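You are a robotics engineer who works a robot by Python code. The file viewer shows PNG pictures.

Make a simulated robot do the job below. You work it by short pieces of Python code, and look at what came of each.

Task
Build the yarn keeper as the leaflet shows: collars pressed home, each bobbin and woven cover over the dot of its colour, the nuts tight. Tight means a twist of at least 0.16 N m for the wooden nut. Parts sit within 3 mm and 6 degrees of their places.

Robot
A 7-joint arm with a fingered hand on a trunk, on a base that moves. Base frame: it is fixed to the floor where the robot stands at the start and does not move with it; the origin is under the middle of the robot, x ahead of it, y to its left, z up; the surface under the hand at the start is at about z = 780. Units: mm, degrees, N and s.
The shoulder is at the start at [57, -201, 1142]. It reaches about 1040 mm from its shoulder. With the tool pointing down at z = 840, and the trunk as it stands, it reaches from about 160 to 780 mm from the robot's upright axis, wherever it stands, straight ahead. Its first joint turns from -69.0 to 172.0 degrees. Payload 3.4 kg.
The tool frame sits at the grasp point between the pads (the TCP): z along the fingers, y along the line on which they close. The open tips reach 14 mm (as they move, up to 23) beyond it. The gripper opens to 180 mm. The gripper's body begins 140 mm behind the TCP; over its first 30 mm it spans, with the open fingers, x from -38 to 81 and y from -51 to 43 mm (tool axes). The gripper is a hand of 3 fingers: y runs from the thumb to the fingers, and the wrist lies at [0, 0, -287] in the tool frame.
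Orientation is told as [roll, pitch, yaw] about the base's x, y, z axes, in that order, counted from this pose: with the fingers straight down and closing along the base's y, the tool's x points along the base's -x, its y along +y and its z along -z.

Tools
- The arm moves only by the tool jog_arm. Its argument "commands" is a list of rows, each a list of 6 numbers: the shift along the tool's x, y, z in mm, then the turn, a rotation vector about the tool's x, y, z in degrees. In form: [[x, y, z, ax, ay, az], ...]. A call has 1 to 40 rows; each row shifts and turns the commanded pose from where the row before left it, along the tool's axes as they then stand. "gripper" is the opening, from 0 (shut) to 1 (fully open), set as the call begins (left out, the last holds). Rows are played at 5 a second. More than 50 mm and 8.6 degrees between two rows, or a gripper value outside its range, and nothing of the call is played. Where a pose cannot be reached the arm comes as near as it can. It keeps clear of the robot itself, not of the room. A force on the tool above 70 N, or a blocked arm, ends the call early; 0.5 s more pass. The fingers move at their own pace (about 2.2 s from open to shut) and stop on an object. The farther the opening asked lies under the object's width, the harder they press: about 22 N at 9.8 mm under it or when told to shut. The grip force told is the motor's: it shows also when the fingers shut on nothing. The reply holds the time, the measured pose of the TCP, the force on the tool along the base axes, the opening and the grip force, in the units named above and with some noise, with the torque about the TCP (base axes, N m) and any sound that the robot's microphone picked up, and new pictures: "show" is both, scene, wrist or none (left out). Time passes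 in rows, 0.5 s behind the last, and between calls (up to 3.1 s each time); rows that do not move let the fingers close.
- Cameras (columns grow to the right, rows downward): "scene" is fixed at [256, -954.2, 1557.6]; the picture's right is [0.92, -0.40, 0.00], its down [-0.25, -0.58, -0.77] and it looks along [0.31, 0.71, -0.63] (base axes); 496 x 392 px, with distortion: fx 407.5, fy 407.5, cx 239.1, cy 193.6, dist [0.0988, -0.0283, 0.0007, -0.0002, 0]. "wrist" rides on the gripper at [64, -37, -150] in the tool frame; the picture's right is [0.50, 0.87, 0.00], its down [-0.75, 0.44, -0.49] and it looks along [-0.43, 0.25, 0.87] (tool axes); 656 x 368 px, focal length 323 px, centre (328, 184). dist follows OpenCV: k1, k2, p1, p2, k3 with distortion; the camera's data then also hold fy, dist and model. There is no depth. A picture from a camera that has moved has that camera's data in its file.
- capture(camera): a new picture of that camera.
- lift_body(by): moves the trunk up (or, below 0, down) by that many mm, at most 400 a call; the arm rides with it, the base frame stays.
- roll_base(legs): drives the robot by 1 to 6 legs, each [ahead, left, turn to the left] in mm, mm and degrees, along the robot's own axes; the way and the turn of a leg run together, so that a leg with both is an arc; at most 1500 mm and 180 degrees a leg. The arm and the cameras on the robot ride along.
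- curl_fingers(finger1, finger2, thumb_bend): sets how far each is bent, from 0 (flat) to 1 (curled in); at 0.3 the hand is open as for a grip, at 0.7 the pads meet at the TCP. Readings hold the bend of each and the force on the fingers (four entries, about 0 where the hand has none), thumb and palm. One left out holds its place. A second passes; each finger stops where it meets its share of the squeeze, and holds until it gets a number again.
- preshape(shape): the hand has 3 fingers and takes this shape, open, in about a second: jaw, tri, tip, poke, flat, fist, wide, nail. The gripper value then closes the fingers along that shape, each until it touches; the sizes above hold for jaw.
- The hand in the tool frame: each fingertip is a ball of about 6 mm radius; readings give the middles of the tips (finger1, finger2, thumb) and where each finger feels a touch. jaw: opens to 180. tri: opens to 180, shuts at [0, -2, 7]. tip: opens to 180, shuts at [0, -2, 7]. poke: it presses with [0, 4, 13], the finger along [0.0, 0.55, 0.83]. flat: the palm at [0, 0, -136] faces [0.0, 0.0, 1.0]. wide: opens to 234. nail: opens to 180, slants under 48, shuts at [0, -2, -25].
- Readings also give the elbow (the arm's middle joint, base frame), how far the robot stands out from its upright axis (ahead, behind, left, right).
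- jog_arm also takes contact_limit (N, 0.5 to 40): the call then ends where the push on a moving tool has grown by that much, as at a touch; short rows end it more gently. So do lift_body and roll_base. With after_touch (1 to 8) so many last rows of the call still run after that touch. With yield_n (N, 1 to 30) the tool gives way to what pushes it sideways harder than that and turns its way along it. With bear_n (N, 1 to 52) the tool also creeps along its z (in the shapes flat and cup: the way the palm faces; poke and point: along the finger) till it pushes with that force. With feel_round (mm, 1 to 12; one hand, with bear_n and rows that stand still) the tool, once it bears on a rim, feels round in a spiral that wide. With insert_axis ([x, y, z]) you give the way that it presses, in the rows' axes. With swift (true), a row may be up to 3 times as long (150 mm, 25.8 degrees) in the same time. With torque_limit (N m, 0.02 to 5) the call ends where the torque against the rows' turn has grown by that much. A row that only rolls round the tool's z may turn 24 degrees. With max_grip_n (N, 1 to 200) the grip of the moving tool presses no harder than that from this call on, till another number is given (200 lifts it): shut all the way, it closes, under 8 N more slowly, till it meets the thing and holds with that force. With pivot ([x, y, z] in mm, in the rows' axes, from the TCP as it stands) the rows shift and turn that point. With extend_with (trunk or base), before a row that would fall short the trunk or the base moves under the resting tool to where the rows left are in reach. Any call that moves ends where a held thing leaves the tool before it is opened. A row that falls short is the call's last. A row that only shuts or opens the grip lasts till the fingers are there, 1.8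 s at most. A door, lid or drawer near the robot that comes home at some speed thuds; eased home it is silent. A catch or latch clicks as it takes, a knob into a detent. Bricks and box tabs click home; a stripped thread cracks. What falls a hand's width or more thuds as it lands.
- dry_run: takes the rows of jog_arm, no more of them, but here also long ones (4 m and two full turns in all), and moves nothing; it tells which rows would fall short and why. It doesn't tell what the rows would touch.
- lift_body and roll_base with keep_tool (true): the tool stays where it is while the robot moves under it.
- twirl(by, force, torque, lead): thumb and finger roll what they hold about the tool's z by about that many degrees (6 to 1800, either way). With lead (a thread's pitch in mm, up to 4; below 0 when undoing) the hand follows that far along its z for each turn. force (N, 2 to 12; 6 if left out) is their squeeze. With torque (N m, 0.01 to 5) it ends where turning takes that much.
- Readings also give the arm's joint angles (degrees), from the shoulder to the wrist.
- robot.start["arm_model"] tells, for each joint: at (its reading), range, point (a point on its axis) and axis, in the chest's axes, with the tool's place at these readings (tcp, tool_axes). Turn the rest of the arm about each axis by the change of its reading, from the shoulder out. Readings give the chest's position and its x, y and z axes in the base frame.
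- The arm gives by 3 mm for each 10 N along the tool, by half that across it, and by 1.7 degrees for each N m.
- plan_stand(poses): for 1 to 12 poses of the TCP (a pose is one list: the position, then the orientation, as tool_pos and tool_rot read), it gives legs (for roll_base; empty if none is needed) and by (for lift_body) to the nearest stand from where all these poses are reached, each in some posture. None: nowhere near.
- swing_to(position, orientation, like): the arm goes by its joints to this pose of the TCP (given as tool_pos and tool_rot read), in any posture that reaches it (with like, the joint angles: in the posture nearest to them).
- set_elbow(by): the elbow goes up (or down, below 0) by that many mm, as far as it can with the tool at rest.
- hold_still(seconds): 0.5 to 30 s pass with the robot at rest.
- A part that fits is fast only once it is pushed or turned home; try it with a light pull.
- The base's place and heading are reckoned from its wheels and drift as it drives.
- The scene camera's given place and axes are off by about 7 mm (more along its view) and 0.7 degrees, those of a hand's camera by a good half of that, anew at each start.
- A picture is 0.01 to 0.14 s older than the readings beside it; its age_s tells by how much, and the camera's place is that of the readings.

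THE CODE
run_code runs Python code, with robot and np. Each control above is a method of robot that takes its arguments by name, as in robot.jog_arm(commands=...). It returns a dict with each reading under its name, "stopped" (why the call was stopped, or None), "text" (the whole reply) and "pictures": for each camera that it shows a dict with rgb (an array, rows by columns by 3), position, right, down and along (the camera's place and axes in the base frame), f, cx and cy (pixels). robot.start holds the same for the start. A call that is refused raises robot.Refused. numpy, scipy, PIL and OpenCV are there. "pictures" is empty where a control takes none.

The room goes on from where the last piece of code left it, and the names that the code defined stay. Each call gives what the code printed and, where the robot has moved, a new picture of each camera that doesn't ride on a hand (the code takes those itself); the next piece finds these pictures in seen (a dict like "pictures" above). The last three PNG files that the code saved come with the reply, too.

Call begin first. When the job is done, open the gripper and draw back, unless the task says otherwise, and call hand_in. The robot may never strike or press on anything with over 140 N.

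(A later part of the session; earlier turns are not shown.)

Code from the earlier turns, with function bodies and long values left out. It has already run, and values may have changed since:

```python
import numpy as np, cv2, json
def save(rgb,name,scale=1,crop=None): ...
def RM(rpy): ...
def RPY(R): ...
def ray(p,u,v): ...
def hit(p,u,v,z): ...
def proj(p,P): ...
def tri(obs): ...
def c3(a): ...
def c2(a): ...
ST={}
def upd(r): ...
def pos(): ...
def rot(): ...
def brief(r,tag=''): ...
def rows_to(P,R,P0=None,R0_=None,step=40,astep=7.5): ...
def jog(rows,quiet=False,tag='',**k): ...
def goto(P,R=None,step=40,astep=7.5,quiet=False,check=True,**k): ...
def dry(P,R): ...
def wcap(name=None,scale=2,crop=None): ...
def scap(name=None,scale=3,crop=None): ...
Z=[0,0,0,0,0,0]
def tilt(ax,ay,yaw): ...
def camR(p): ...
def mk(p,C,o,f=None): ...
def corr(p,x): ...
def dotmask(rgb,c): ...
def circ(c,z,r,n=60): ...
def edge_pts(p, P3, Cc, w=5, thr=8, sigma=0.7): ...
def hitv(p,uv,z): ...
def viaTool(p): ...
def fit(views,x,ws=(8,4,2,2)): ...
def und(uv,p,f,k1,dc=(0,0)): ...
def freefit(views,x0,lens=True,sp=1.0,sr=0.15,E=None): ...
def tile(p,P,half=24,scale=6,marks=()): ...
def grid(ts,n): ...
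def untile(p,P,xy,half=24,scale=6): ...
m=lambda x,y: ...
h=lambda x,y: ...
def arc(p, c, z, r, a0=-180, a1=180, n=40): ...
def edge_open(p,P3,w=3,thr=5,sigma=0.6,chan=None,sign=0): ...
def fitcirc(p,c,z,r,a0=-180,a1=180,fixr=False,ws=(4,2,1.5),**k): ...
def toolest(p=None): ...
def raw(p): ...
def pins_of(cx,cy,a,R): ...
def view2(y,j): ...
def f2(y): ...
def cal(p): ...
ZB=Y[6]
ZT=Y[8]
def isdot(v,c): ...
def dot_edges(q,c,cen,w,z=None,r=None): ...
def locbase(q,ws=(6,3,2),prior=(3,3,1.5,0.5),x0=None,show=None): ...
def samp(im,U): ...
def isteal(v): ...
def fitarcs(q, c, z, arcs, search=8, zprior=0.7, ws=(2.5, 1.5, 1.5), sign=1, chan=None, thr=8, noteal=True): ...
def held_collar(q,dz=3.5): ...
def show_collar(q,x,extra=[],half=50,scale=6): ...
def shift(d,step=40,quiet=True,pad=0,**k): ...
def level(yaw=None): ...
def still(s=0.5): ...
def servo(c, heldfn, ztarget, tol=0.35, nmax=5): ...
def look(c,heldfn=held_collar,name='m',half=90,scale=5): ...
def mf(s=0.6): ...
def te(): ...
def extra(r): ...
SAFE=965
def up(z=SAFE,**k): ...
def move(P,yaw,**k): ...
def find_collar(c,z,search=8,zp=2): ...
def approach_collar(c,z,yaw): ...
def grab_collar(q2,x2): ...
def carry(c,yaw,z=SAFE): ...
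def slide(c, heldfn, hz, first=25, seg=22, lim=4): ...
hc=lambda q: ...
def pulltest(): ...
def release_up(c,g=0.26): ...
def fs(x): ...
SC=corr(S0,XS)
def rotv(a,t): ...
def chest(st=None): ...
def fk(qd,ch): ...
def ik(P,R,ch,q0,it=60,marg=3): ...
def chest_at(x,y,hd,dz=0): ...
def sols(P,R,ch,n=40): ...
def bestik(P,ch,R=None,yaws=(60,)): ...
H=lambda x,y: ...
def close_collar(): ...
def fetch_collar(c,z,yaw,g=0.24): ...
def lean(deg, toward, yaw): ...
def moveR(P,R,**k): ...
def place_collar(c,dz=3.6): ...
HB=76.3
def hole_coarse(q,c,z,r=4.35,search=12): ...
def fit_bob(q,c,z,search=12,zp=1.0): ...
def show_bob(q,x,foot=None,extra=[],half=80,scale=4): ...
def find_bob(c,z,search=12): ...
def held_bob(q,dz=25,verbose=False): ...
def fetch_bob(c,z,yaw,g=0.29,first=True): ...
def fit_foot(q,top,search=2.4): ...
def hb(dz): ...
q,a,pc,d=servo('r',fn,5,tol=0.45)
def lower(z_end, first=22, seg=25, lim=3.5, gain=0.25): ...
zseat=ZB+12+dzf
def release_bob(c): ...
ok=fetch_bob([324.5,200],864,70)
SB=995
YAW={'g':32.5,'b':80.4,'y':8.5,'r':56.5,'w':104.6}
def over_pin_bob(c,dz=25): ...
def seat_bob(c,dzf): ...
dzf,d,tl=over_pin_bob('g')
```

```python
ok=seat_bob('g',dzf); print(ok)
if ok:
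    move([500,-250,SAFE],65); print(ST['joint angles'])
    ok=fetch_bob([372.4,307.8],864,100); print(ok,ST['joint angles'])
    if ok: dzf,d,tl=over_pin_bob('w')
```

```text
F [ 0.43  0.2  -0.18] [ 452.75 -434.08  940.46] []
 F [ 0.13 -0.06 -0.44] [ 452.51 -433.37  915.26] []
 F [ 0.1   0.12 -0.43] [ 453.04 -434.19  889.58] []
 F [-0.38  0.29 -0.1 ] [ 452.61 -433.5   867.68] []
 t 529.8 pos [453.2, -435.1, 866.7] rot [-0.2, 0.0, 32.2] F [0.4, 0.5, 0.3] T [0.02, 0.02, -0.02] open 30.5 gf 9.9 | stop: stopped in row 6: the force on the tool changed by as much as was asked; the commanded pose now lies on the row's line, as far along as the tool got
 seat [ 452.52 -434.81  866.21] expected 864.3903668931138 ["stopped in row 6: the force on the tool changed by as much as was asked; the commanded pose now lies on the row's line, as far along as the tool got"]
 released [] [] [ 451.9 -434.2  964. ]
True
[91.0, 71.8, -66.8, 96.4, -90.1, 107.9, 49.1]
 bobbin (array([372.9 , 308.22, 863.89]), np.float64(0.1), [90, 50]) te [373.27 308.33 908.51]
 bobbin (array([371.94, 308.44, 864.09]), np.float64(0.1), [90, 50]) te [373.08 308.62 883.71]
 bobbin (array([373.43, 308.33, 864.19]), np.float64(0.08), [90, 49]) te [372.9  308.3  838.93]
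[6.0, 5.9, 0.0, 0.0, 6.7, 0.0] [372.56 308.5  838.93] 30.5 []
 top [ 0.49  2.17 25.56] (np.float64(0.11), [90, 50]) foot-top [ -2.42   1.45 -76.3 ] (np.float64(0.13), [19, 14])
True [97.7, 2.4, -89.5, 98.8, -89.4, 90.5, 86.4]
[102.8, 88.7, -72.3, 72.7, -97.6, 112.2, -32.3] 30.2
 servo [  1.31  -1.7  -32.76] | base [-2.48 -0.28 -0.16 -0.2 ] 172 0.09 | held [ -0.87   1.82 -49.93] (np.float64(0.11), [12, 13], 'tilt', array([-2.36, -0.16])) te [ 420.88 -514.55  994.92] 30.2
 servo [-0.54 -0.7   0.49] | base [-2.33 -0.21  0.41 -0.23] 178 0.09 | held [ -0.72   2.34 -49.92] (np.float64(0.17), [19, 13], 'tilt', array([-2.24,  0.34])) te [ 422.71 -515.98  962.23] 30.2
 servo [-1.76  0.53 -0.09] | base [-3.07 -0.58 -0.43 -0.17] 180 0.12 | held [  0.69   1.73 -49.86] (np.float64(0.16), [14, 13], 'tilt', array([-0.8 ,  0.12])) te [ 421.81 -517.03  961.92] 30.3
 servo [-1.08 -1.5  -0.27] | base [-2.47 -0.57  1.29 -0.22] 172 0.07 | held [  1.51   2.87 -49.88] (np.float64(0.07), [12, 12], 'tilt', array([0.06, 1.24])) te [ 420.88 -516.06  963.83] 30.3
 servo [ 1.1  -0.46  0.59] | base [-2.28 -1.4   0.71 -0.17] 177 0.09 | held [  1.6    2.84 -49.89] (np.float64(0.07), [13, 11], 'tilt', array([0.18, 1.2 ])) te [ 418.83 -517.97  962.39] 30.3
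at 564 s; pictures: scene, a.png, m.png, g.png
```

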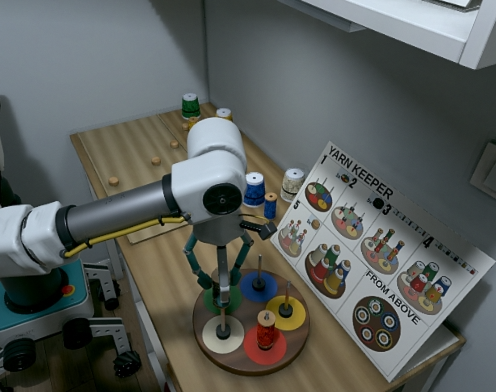

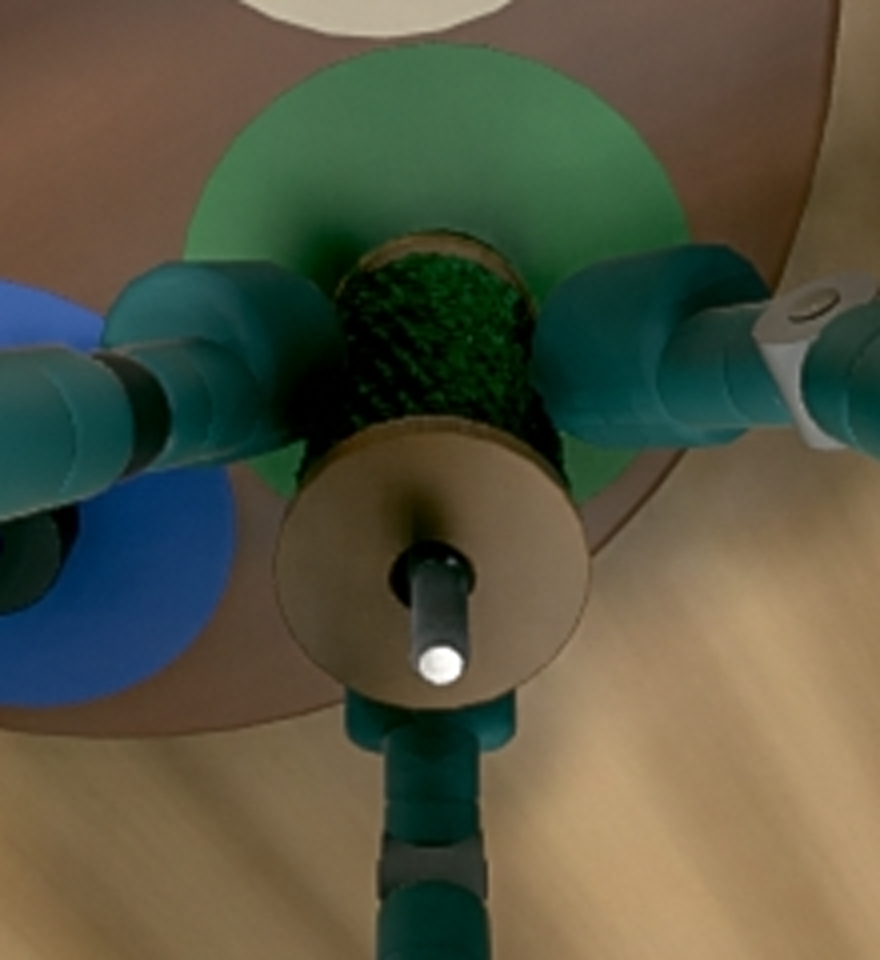

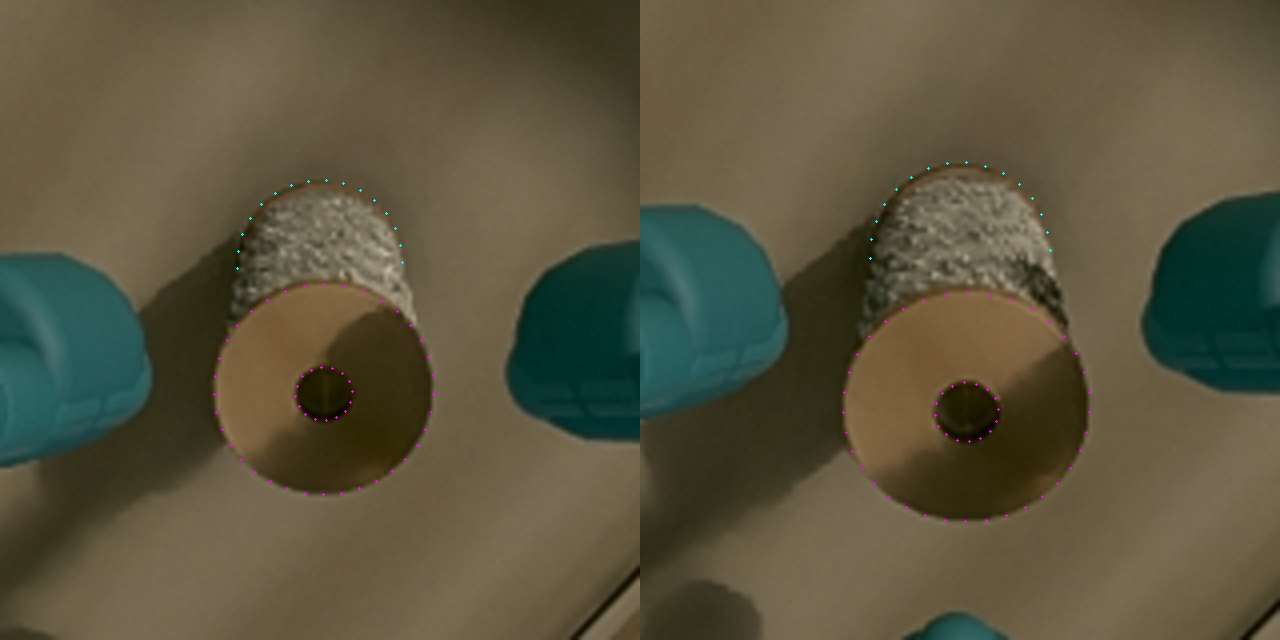

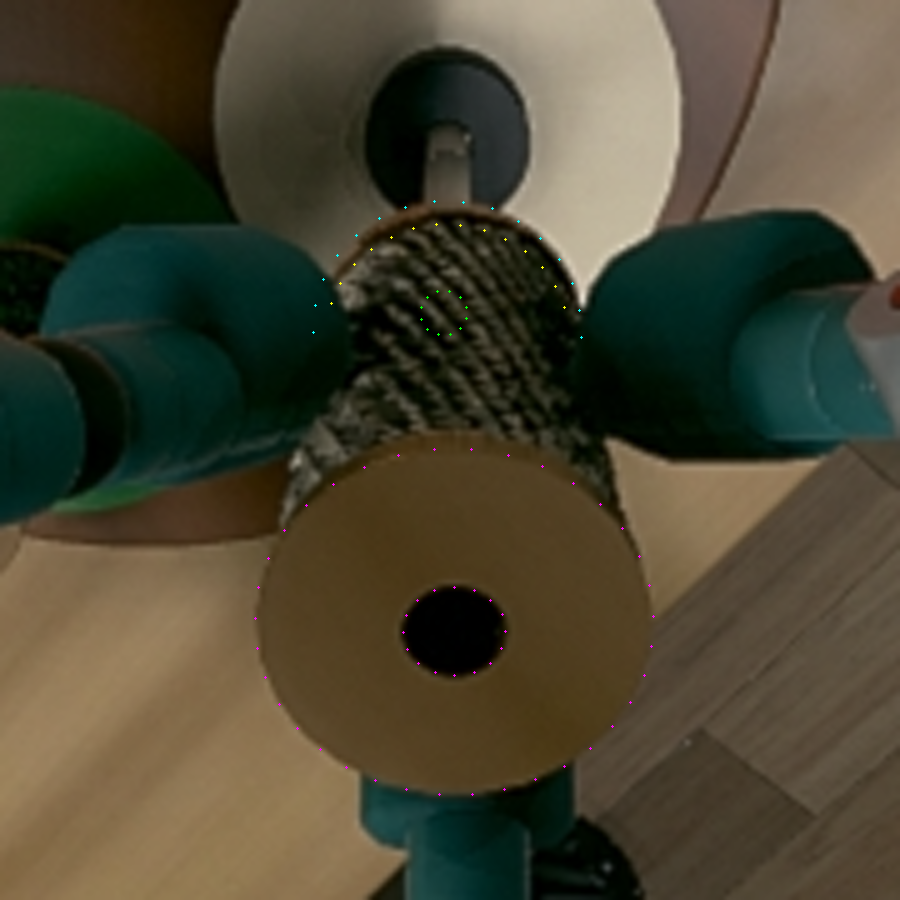

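```python
fit_foot2=fit_foot
def fit_foot(q,top,search=0):
    return fitarcs(q,top,top[2]-HB,[(0,16.9,122,165,1),(0,16.9,195,238,1)],search=0,zprior=0.02,ws=(3,2,1.2),thr=20,noteal=True)
fn=hb(25); q,a,pc,d=servo('w',fn,5,tol=0.45); dzf=q['te'][2]-a[0][2]
save(show_bob(q,fn.t[0],fn.f[0],[(circ(pc['w'],ZT,3,12),(0,255,0))],half=90,scale=6),'g.png')
```

```text
servo [ 2.13 -0.51  0.5 ] | base [-2.42 -1.43  0.6  -0.17] 172 0.09 | held [  0.42   2.89 -49.9 ] (np.float64(0.12), [10, 10], 'tilt', array([-1.01,  1.24])) te [ 418.83 -518.01  962.39] 30.3
 servo [-0.41  0.59  0.23] | base [-3.09 -0.55  0.2  -0.15] 174 0.08 | held [  0.38   2.76 -49.88] (np.float64(0.19), [10, 10], 'tilt', array([-1.1 ,  1.27])) te [ 420.75 -518.12  962.24] 30.3
 servo [-0.15  0.16  0.27] | base [-3.1  -0.63  0.2  -0.18] 180 0.1 | held [  0.5    2.8  -50.17] (np.float64(0.17), [10, 8], 'tilt', array([-0.47,  1.11])) te [ 420.35 -517.77  962.49] 30.7
at 566 s; pictures: scene, g.png
```

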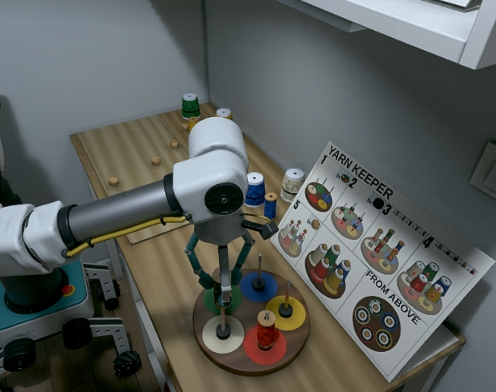

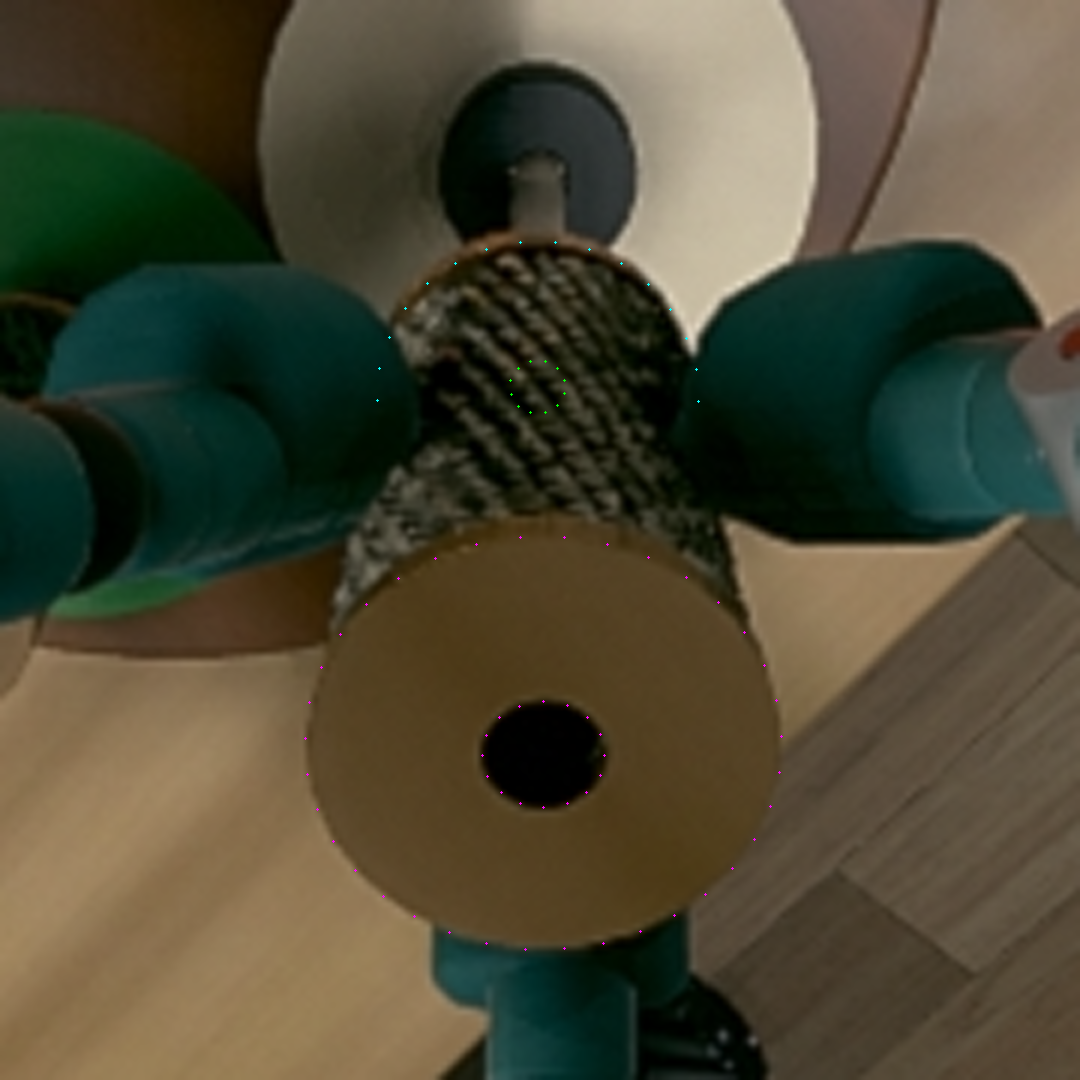

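```python
def hb_top(dz):
    def fn(q):
        t=fit_bob(q,q['te'],q['te'][2]+dz,8,zp=0.7); fn.t=t; fn.f=(t[0]-[0,0,HB],); return (t[0]-[0,0,HB],t[1],t[2],'',np.zeros(2))
    return fn
fn=hb_top(25.5); q,a,pc,d=servo('w',fn,5,tol=0.45); dzf=q['te'][2]-a[0][2]
save(show_bob(q,fn.t[0],fn.f[0],[(circ(pc['w'],ZT,3,12),(0,255,0))],half=90,scale=6),'g.png')
ok=seat_bob('w',dzf); print(ok)
```

```text
servo [-0.6   1.25  0.3 ] | base [-3.1  -0.62  0.2  -0.18] 176 0.1 | held [  0.95   1.72 -50.2 ] (np.float64(0.06), [90, 49], '', array([0., 0.])) te [ 420.35 -517.77  962.49] 30.7
 servo [ 0.75 -0.44  0.48] | base [-2.43  0.18  0.72 -0.19] 168 0.08 | held [  0.83   1.71 -50.32] (np.float64(0.07), [90, 49], '', array([0., 0.])) te [ 419.79 -515.26  962.94] 30.1
 servo [-0.47  0.53 -0.47] | base [-1.75 -0.55  0.22 -0.16] 179 0.1 | held [  0.89   1.71 -50.25] (np.float64(0.06), [90, 49], '', array([0., 0.])) te [ 421.63 -517.    963.33] 30.1
 servo [ 0.17 -0.13  0.24] | base [-2.51 -0.85  0.58 -0.16] 172 0.12 | held [  0.83   1.74 -50.28] (np.float64(0.06), [90, 49], '', array([0., 0.])) te [ 420.29 -516.66  963.01] 30.1
 F [-0.08  0.01 -0.5 ] [ 420.61 -516.55  941.04] []
 F [-0.33 -0.43  0.11] [ 419.74 -516.48  915.98] []
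 F [ 0.12 -1.4   0.39] [ 420.31 -516.19  891.33] []
 F [-0.11  0.09 -0.51] [ 420.09 -515.54  869.45] []
 t 582.1 pos [420.4, -516.2, 866.3] rot [0.1, 0.0, 104.5] F [-1.5, 0.1, 0.9] T [-0.04, 0.02, 0.0] open 31.1 gf 10.6 | stop: stopped in row 6: the force on the tool changed by as much as was asked; the commanded pose now lies on the row's line, as far along as the tool got
 seat [ 420.67 -516.77  866.78] expected 865.0995944275376 ["stopped in row 6: the force on the tool changed by as much as was asked; the commanded pose now lies on the row's line, as far along as the tool got"]
 released [] [] [ 419.2 -516.2  964.9]
True
at 586 s; pictures: scene, g.png, a.png
```

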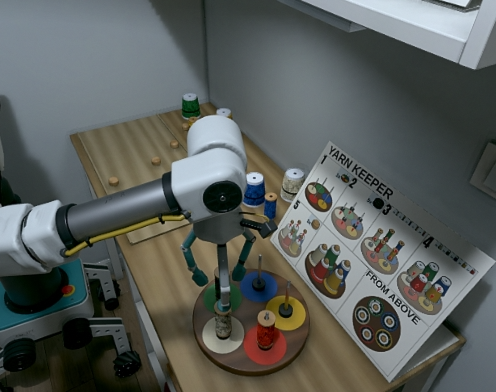

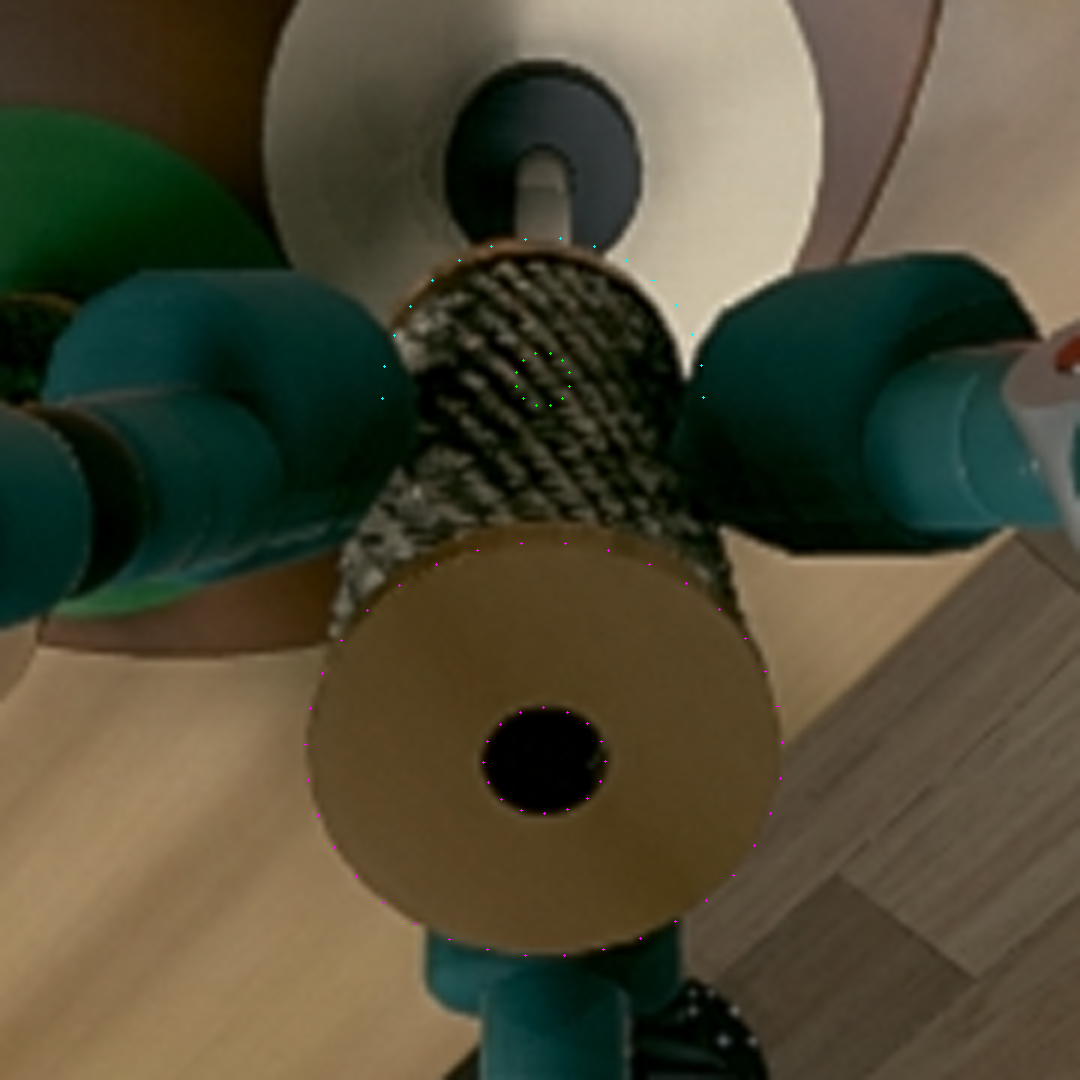

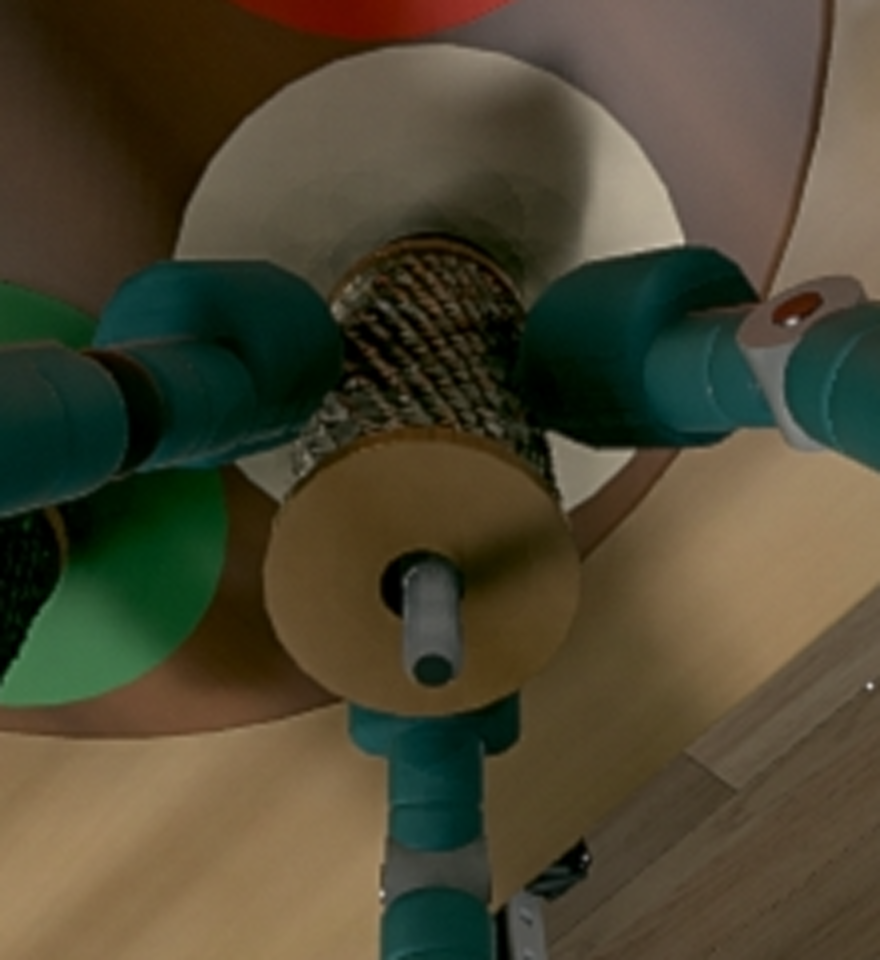

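```python
move([500,-280,1000],40,gripper=1.0); 
Rs=lean(60,0,-30); print(dry([600,-260,1130],Rs))
```

```text
every row is in reach
fingertips at the last pose, as now bent (base frame): [[582.0, -179.0, 1085.0], [653.0, -263.0, 1210.0], [581.0, -346.0, 1085.0]]
at 588 s; pictures: scene
```

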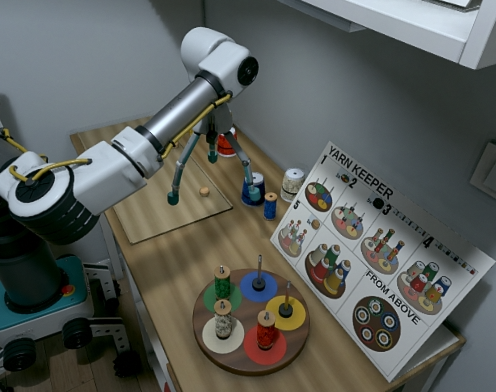

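```python
Rs=lean(80,0,-30); t=dry([590,-380,1200],Rs); print(t)
SH=[]
if t.startswith('every'):
    goto([590,-380,1200],Rs); still(); SH.append(wcap()); print(ST['joint angles'],ST['elbow'])
    moveR([590,-380,1130],Rs); still(); SH.append(wcap())
    save(grid([p['rgb'][::-1,::-1] for p in SH],1),'m.png',2)
```

```text
every row is in reach
fingertips at the last pose, as now bent (base frame): [[588.0, -300.0, 1152.0], [612.0, -383.0, 1293.0], [587.0, -466.0, 1151.0]]
 t 591.5 pos [588.9, -383.3, 1199.5] rot [70.5, -58.5, -73.0] F [0.0, 0.3, 0.6] T [0.0, 0.0, 0.01] open 178.8 gf 0.1 | stop: None
[95.1, 107.9, -70.2, 110.3, -90.3, 26.8, 126.7] [-32.8, -429.2, 1159.5]
at 594 s; pictures: scene, m.png
```

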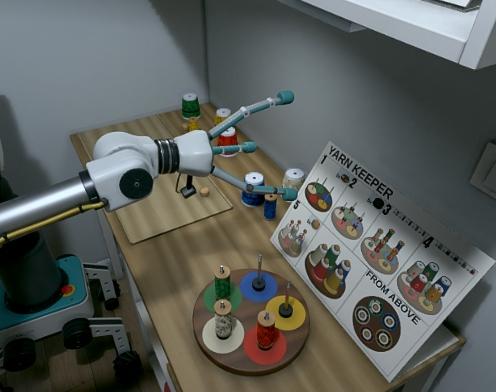

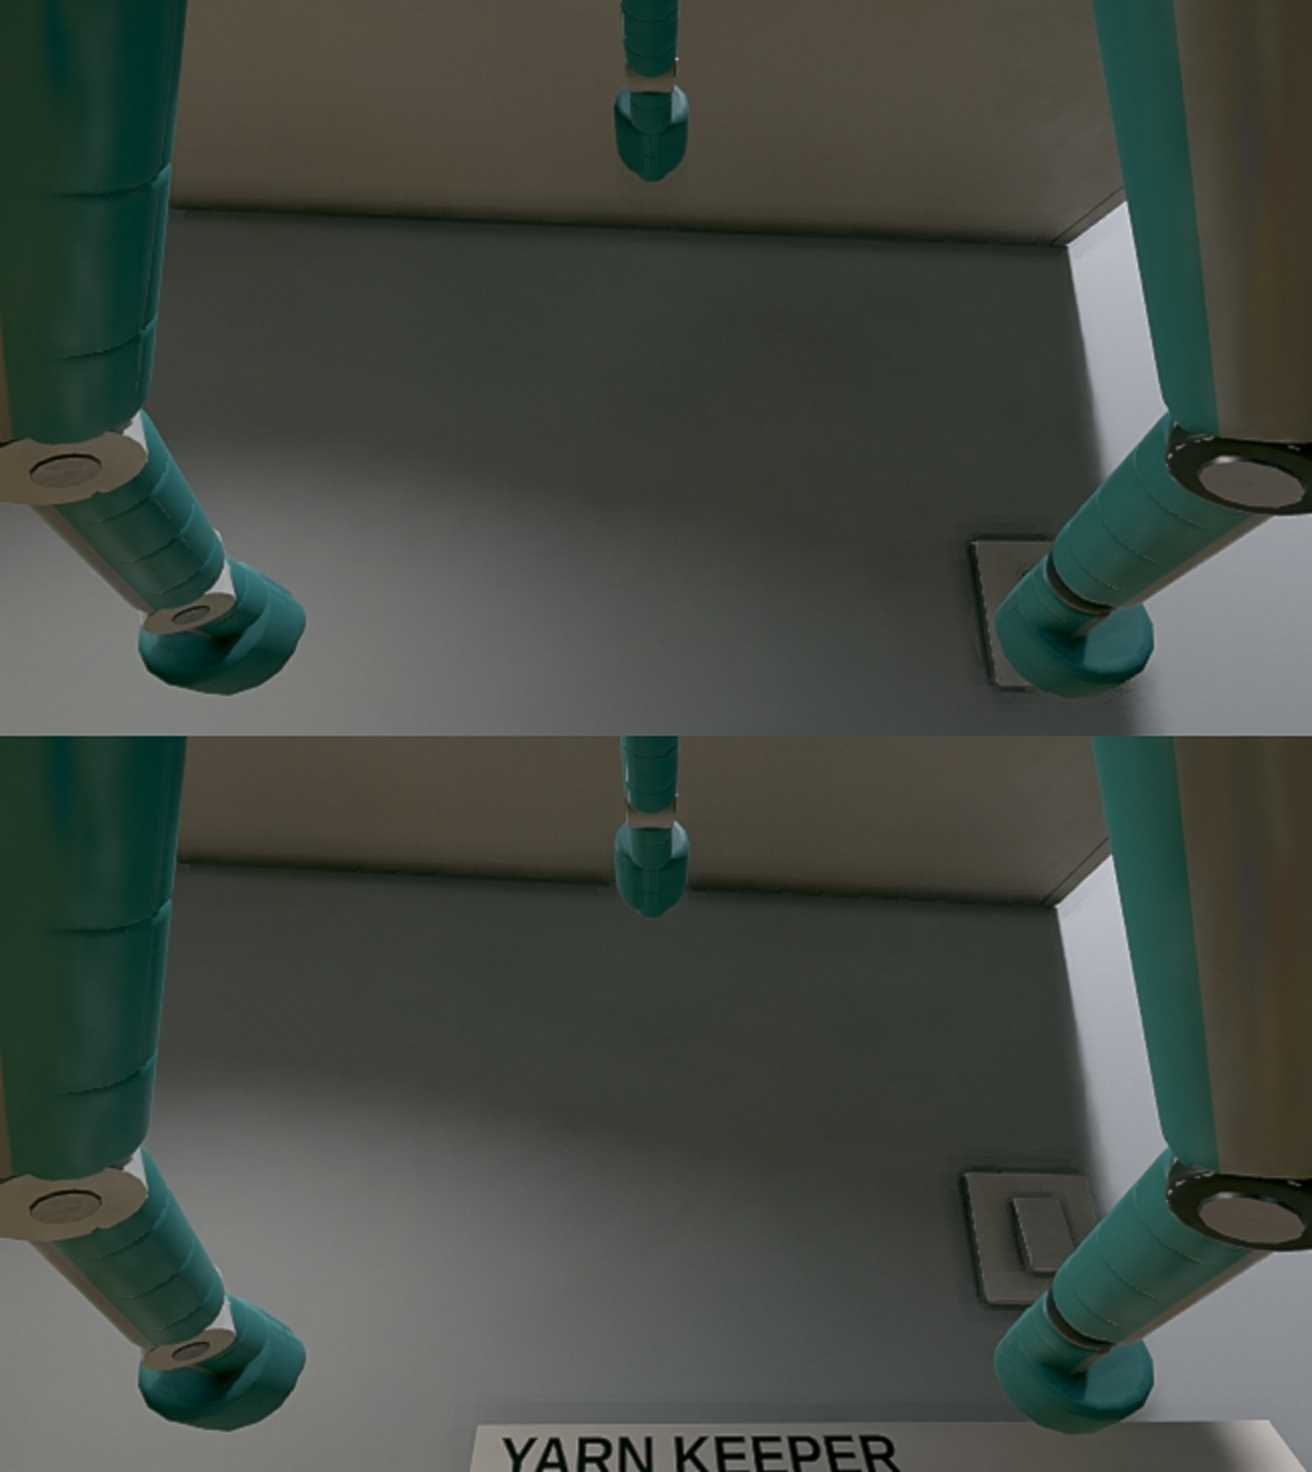

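```python
Hf=lambda x,y:(655-c2(x),367-c2(y%736))
q0,q1=cal(SH[0]),cal(SH[1])
X,res=tri([(q0,*Hf(1067,246)),(q1,*Hf(1057,906))]); print('shelf corner at wall',X,res)
for q,uv in [(q0,(1067,246)),(q0,(200,208)),(q1,(200,862))]:
    d=ray(q,*Hf(*uv)); o=q['position']; n=np.array([1,0.08,0]); t=(n@np.array([786,521.5,0])-n@o)/(n@d); print(o+t*d)
for uv in [(1425,205),(1380,190),(900,0),(1050,97),(833,0)]: print(uv,hit(SC,c3(uv[0]),c3(uv[1]),X[2]),hit(SC,c3(uv[0]),c3(uv[1]),X[2]-20))
moveR([520,-330,1060],lean(30,0,0)); move([500,-280,980],40,gripper=0.29); print(ST['joint angles'])
```

```text
shelf corner at wall [ 874.57 -702.34 1412.71] [array([-0.1,  0. ]), array([ 0.1, -0. ])]
[ 884.46 -709.28 1418.41]
[ 832.27  -56.93 1419.78]
[ 830.74  -37.78 1421.16]
(1425, 205) [ 595.13 -716.18 1412.71] [ 639.35 -684.52 1392.71]
(1380, 190) [ 592.52 -702.32 1412.71] [ 636.4  -668.83 1392.71]
(900, 0) [ 569.07 -461.87 1412.71] [ 609.84 -396.51 1392.71]
(1050, 97) [ 555.23 -590.17 1412.71] [ 594.16 -541.81 1392.71]
(833, 0) [ 543.07 -449.32 1412.71] [ 580.39 -382.3  1392.71]
[87.0, 72.4, -58.6, 93.2, -92.5, 112.3, 69.4]
at 599 s; pictures: scene
```

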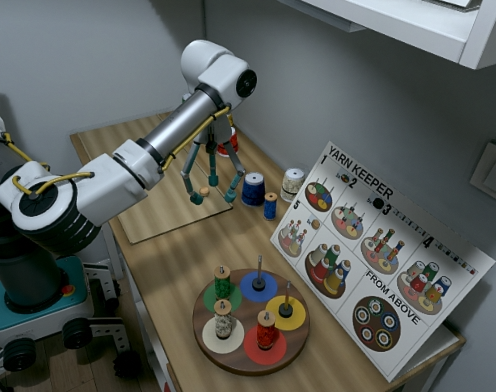

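```python
def fit_foot(q,top,search=2.4):
    return fitarcs(q,top,top[2]-HB,[(0,16.9,125,235,0),(4,15.2,135,225,0)],search=search,zprior=0.02,ws=(1.0,0.9),thr=8,noteal=False)
move([560,0,SAFE],40)
ok=fetch_bob([632.5,262],857,40); print(ok,ST['joint angles'],ST['elbow'])
if ok:
    up(SB); move([560,100,SB],40); dzf,d,tl=over_pin_bob('y')
```

```text
bobbin (array([633.29, 261.58, 857.06]), np.float64(0.11), [90, 32]) te [634.63 261.07 902.48]
 bobbin (array([632.41, 262.05, 856.9 ]), np.float64(0.15), [90, 44]) te [632.18 261.74 877.22]
 bobbin (array([633.03, 261.34, 856.62]), np.float64(0.14), [90, 39]) te [633.82 261.44 832.28]
[7.2, 5.7, 0.0, 0.0, 6.7, 0.1] [632.49 262.02 831.9 ] 28.0 []
 top [-0.53  0.77 23.64] (np.float64(0.11), [90, 49]) foot-top [  0.11  -0.62 -76.3 ] (np.float64(0.07), [21, 13])
True [96.5, 2.3, -87.8, 55.7, -92.2, 91.8, 103.3] [442.8, -39.3, 1135.4]
[108.5, 65.1, -77.5, 40.2, -105.2, 107.9, 54.3] 28.9
 servo [ -1.73  -0.19 -32.36] | base [-1.5  -0.63  0.66 -0.2 ] 186 0.1 | held [  0.39   0.47 -51.21] (np.float64(0.1), [27, 16], 'tilt', array([1.05, 0.64])) te [ 563.66 -523.82  996.62] 28.9
 servo [ 0.92  0.05 -0.04] | base [-2.69  0.18  0.82 -0.17] 190 0.11 | held [  0.26   0.5  -51.18] (np.float64(0.13), [27, 18], 'tilt', array([0.89, 0.7 ])) te [ 559.98 -523.25  964.43] 28.9
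 servo [ 0.12  0.29 -0.52] | base [-1.91  0.07  0.51 -0.15] 186 0.1 | held [  0.32   0.47 -51.09] (np.float64(0.13), [26, 16], 'tilt', array([1.03, 0.7 ])) te [ 561.5  -523.54  964.51] 28.9
at 628 s; pictures: scene, m.png, g.png
```

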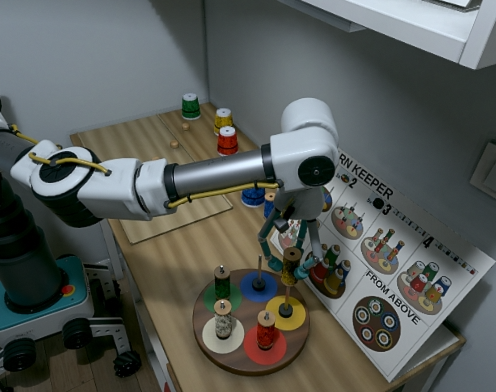

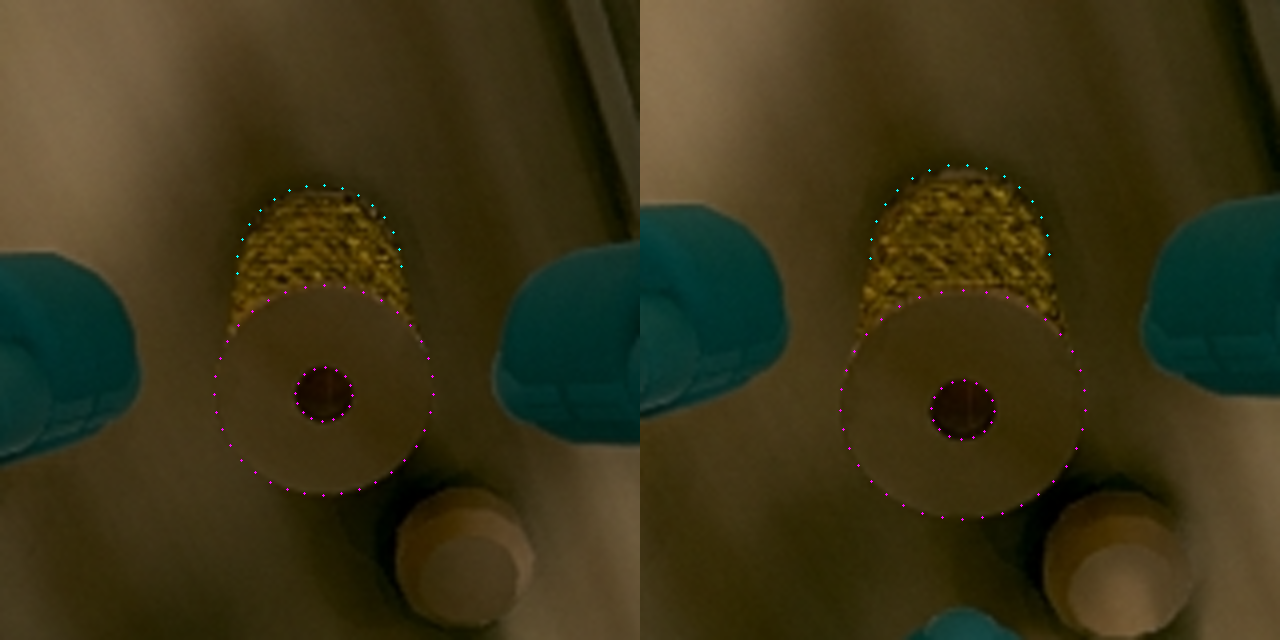

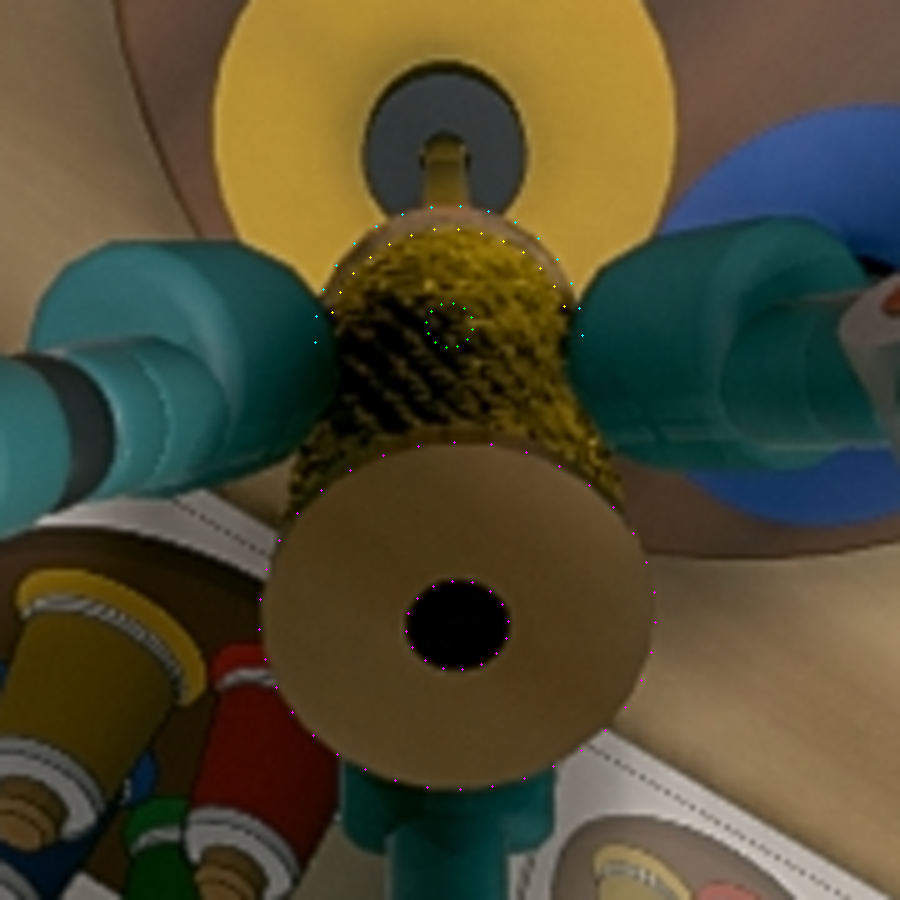

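```python
ok=seat_bob('y',dzf); print(ok)
if ok:
    move([580,-300,SAFE],5)
    ok=fetch_bob([685.5,-221],857,5,g=0.27); print(ok,ST['joint angles'],ST['elbow'])
    if ok: dzf,d,tl=over_pin_bob('b')
```

```text
F [ 0.38  0.11 -0.21] [ 563.19 -522.81  941.59] []
 F [ 0.29 -0.12 -0.32] [ 562.75 -523.25  916.7 ] []
 F [-0.03  0.1  -0.22] [ 563.01 -522.8   891.86] []
 F [ 0.13 -0.37 -0.14] [ 563.31 -523.44  869.24] []
 t 640.0 pos [562.8, -523.2, 868.0] rot [-0.1, 0.1, 8.1] F [0.7, -0.4, 1.2] T [0.0, -0.02, 0.01] open 28.7 gf 8.5 | stop: stopped in row 5: the force on the tool changed by as much as was asked; the commanded pose now lies on the row's line, as far along as the tool got
 seat [ 562.11 -523.3   867.95] expected 865.9121390364484 ["stopped in row 5: the force on the tool changed by as much as was asked; the commanded pose now lies on the row's line, as far along as the tool got"]
 released [] [] [ 562.9 -522.9  964.5]
True
 bobbin (array([ 685.5 , -220.38,  853.17]), np.float64(0.09), [90, 48]) te [ 685.81 -220.5   901.85]
 bobbin (array([ 683.17, -221.38,  856.88]), np.float64(0.06), [90, 45]) te [ 683.23 -221.05  876.68]
moved?
False [93.4, 47.1, -78.0, 59.1, -97.4, 96.7, 96.1] [339.1, -316.1, 1134.2]
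at 651 s; pictures: scene, a.png, m.png
```

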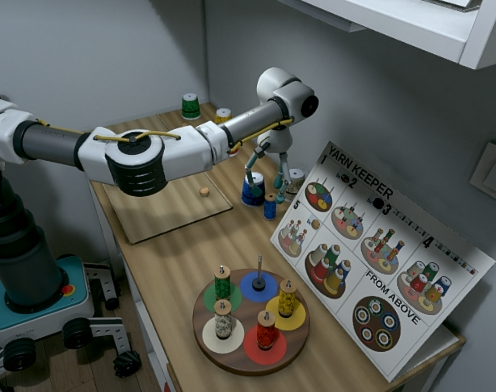

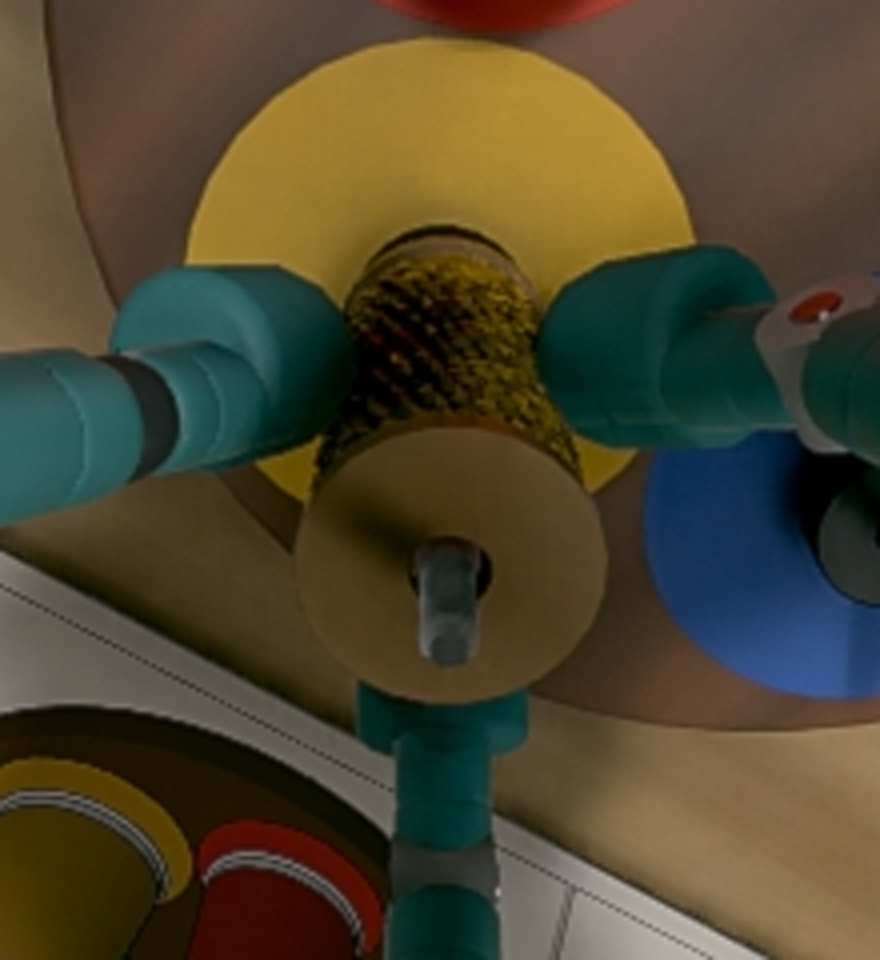

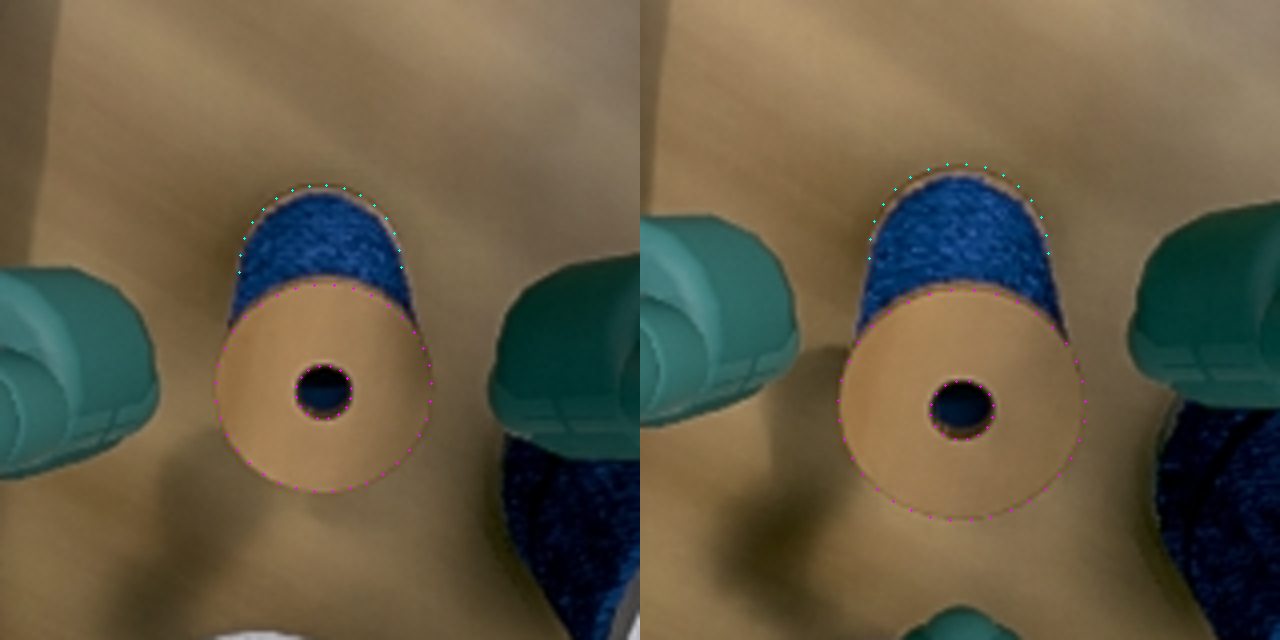

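```python
def find_bob(c,z,search=12):
    still(); q=cal(wcap()); a=fit_bob(q,c,z,search,zp=0.15); print(' bobbin',a,'te',q['te']); return q,a[0]
ok=fetch_bob([683.3,-221.3],857,5,g=0.27,first=False); print(ok,ST['joint angles'],ST['elbow'])
if ok: dzf,d,tl=over_pin_bob('b')
```

```text
bobbin (array([ 684.78, -220.42,  852.52]), np.float64(0.09), [90, 50]) te [ 684.25 -220.91  902.12]
 bobbin (array([ 683.93, -221.04,  857.  ]), np.float64(0.08), [90, 46]) te [ 685.09 -220.53  877.61]
 bobbin (array([ 683.89, -221.37,  856.44]), np.float64(0.1), [90, 48]) te [ 684.96 -220.96  831.56]
[5.8, 6.4, 0.0, 0.0, 6.7, 0.0] [ 683.61 -220.1   830.63] 29.1 []
 top [ 2.34  1.64 24.84] (np.float64(0.08), [90, 50]) foot-top [ -0.9   -1.67 -76.3 ] (np.float64(0.13), [23, 17])
True [91.4, 47.3, -77.8, 59.5, -97.8, 94.9, 96.2] [335.4, -317.7, 1122.6]
[103.7, 71.8, -74.9, 64.0, -98.1, 109.9, 0.5] 28.6
 servo [ -1.18  -0.89 -34.  ] | base [-2.26 -0.22  0.04 -0.13] 184 0.1 | held [ -1.28   0.27 -49.7 ] (np.float64(0.16), [4, 19], 'tilt', array([-1.97, -0.81])) te [ 542.35 -438.47  996.13] 28.6
 servo [-1.26 -0.87  0.16] | base [-1.71  0.39  0.36 -0.12] 186 0.12 | held [  0.86   0.5  -49.67] (np.float64(0.05), [1, 12], 'tilt', array([ 0.16, -0.57])) te [ 540.84 -438.11  962.27] 28.6
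 servo [-0.11  0.13 -0.21] | base [-2.35  0.23  0.05 -0.09] 183 0.1 | held [  0.84   0.47 -49.55] (np.float64(0.05), [0, 13], 'tilt', array([ 0.09, -0.49])) te [ 539.04 -439.21  962.21] 28.8
at 671 s; pictures: scene, m.png, g.png
```

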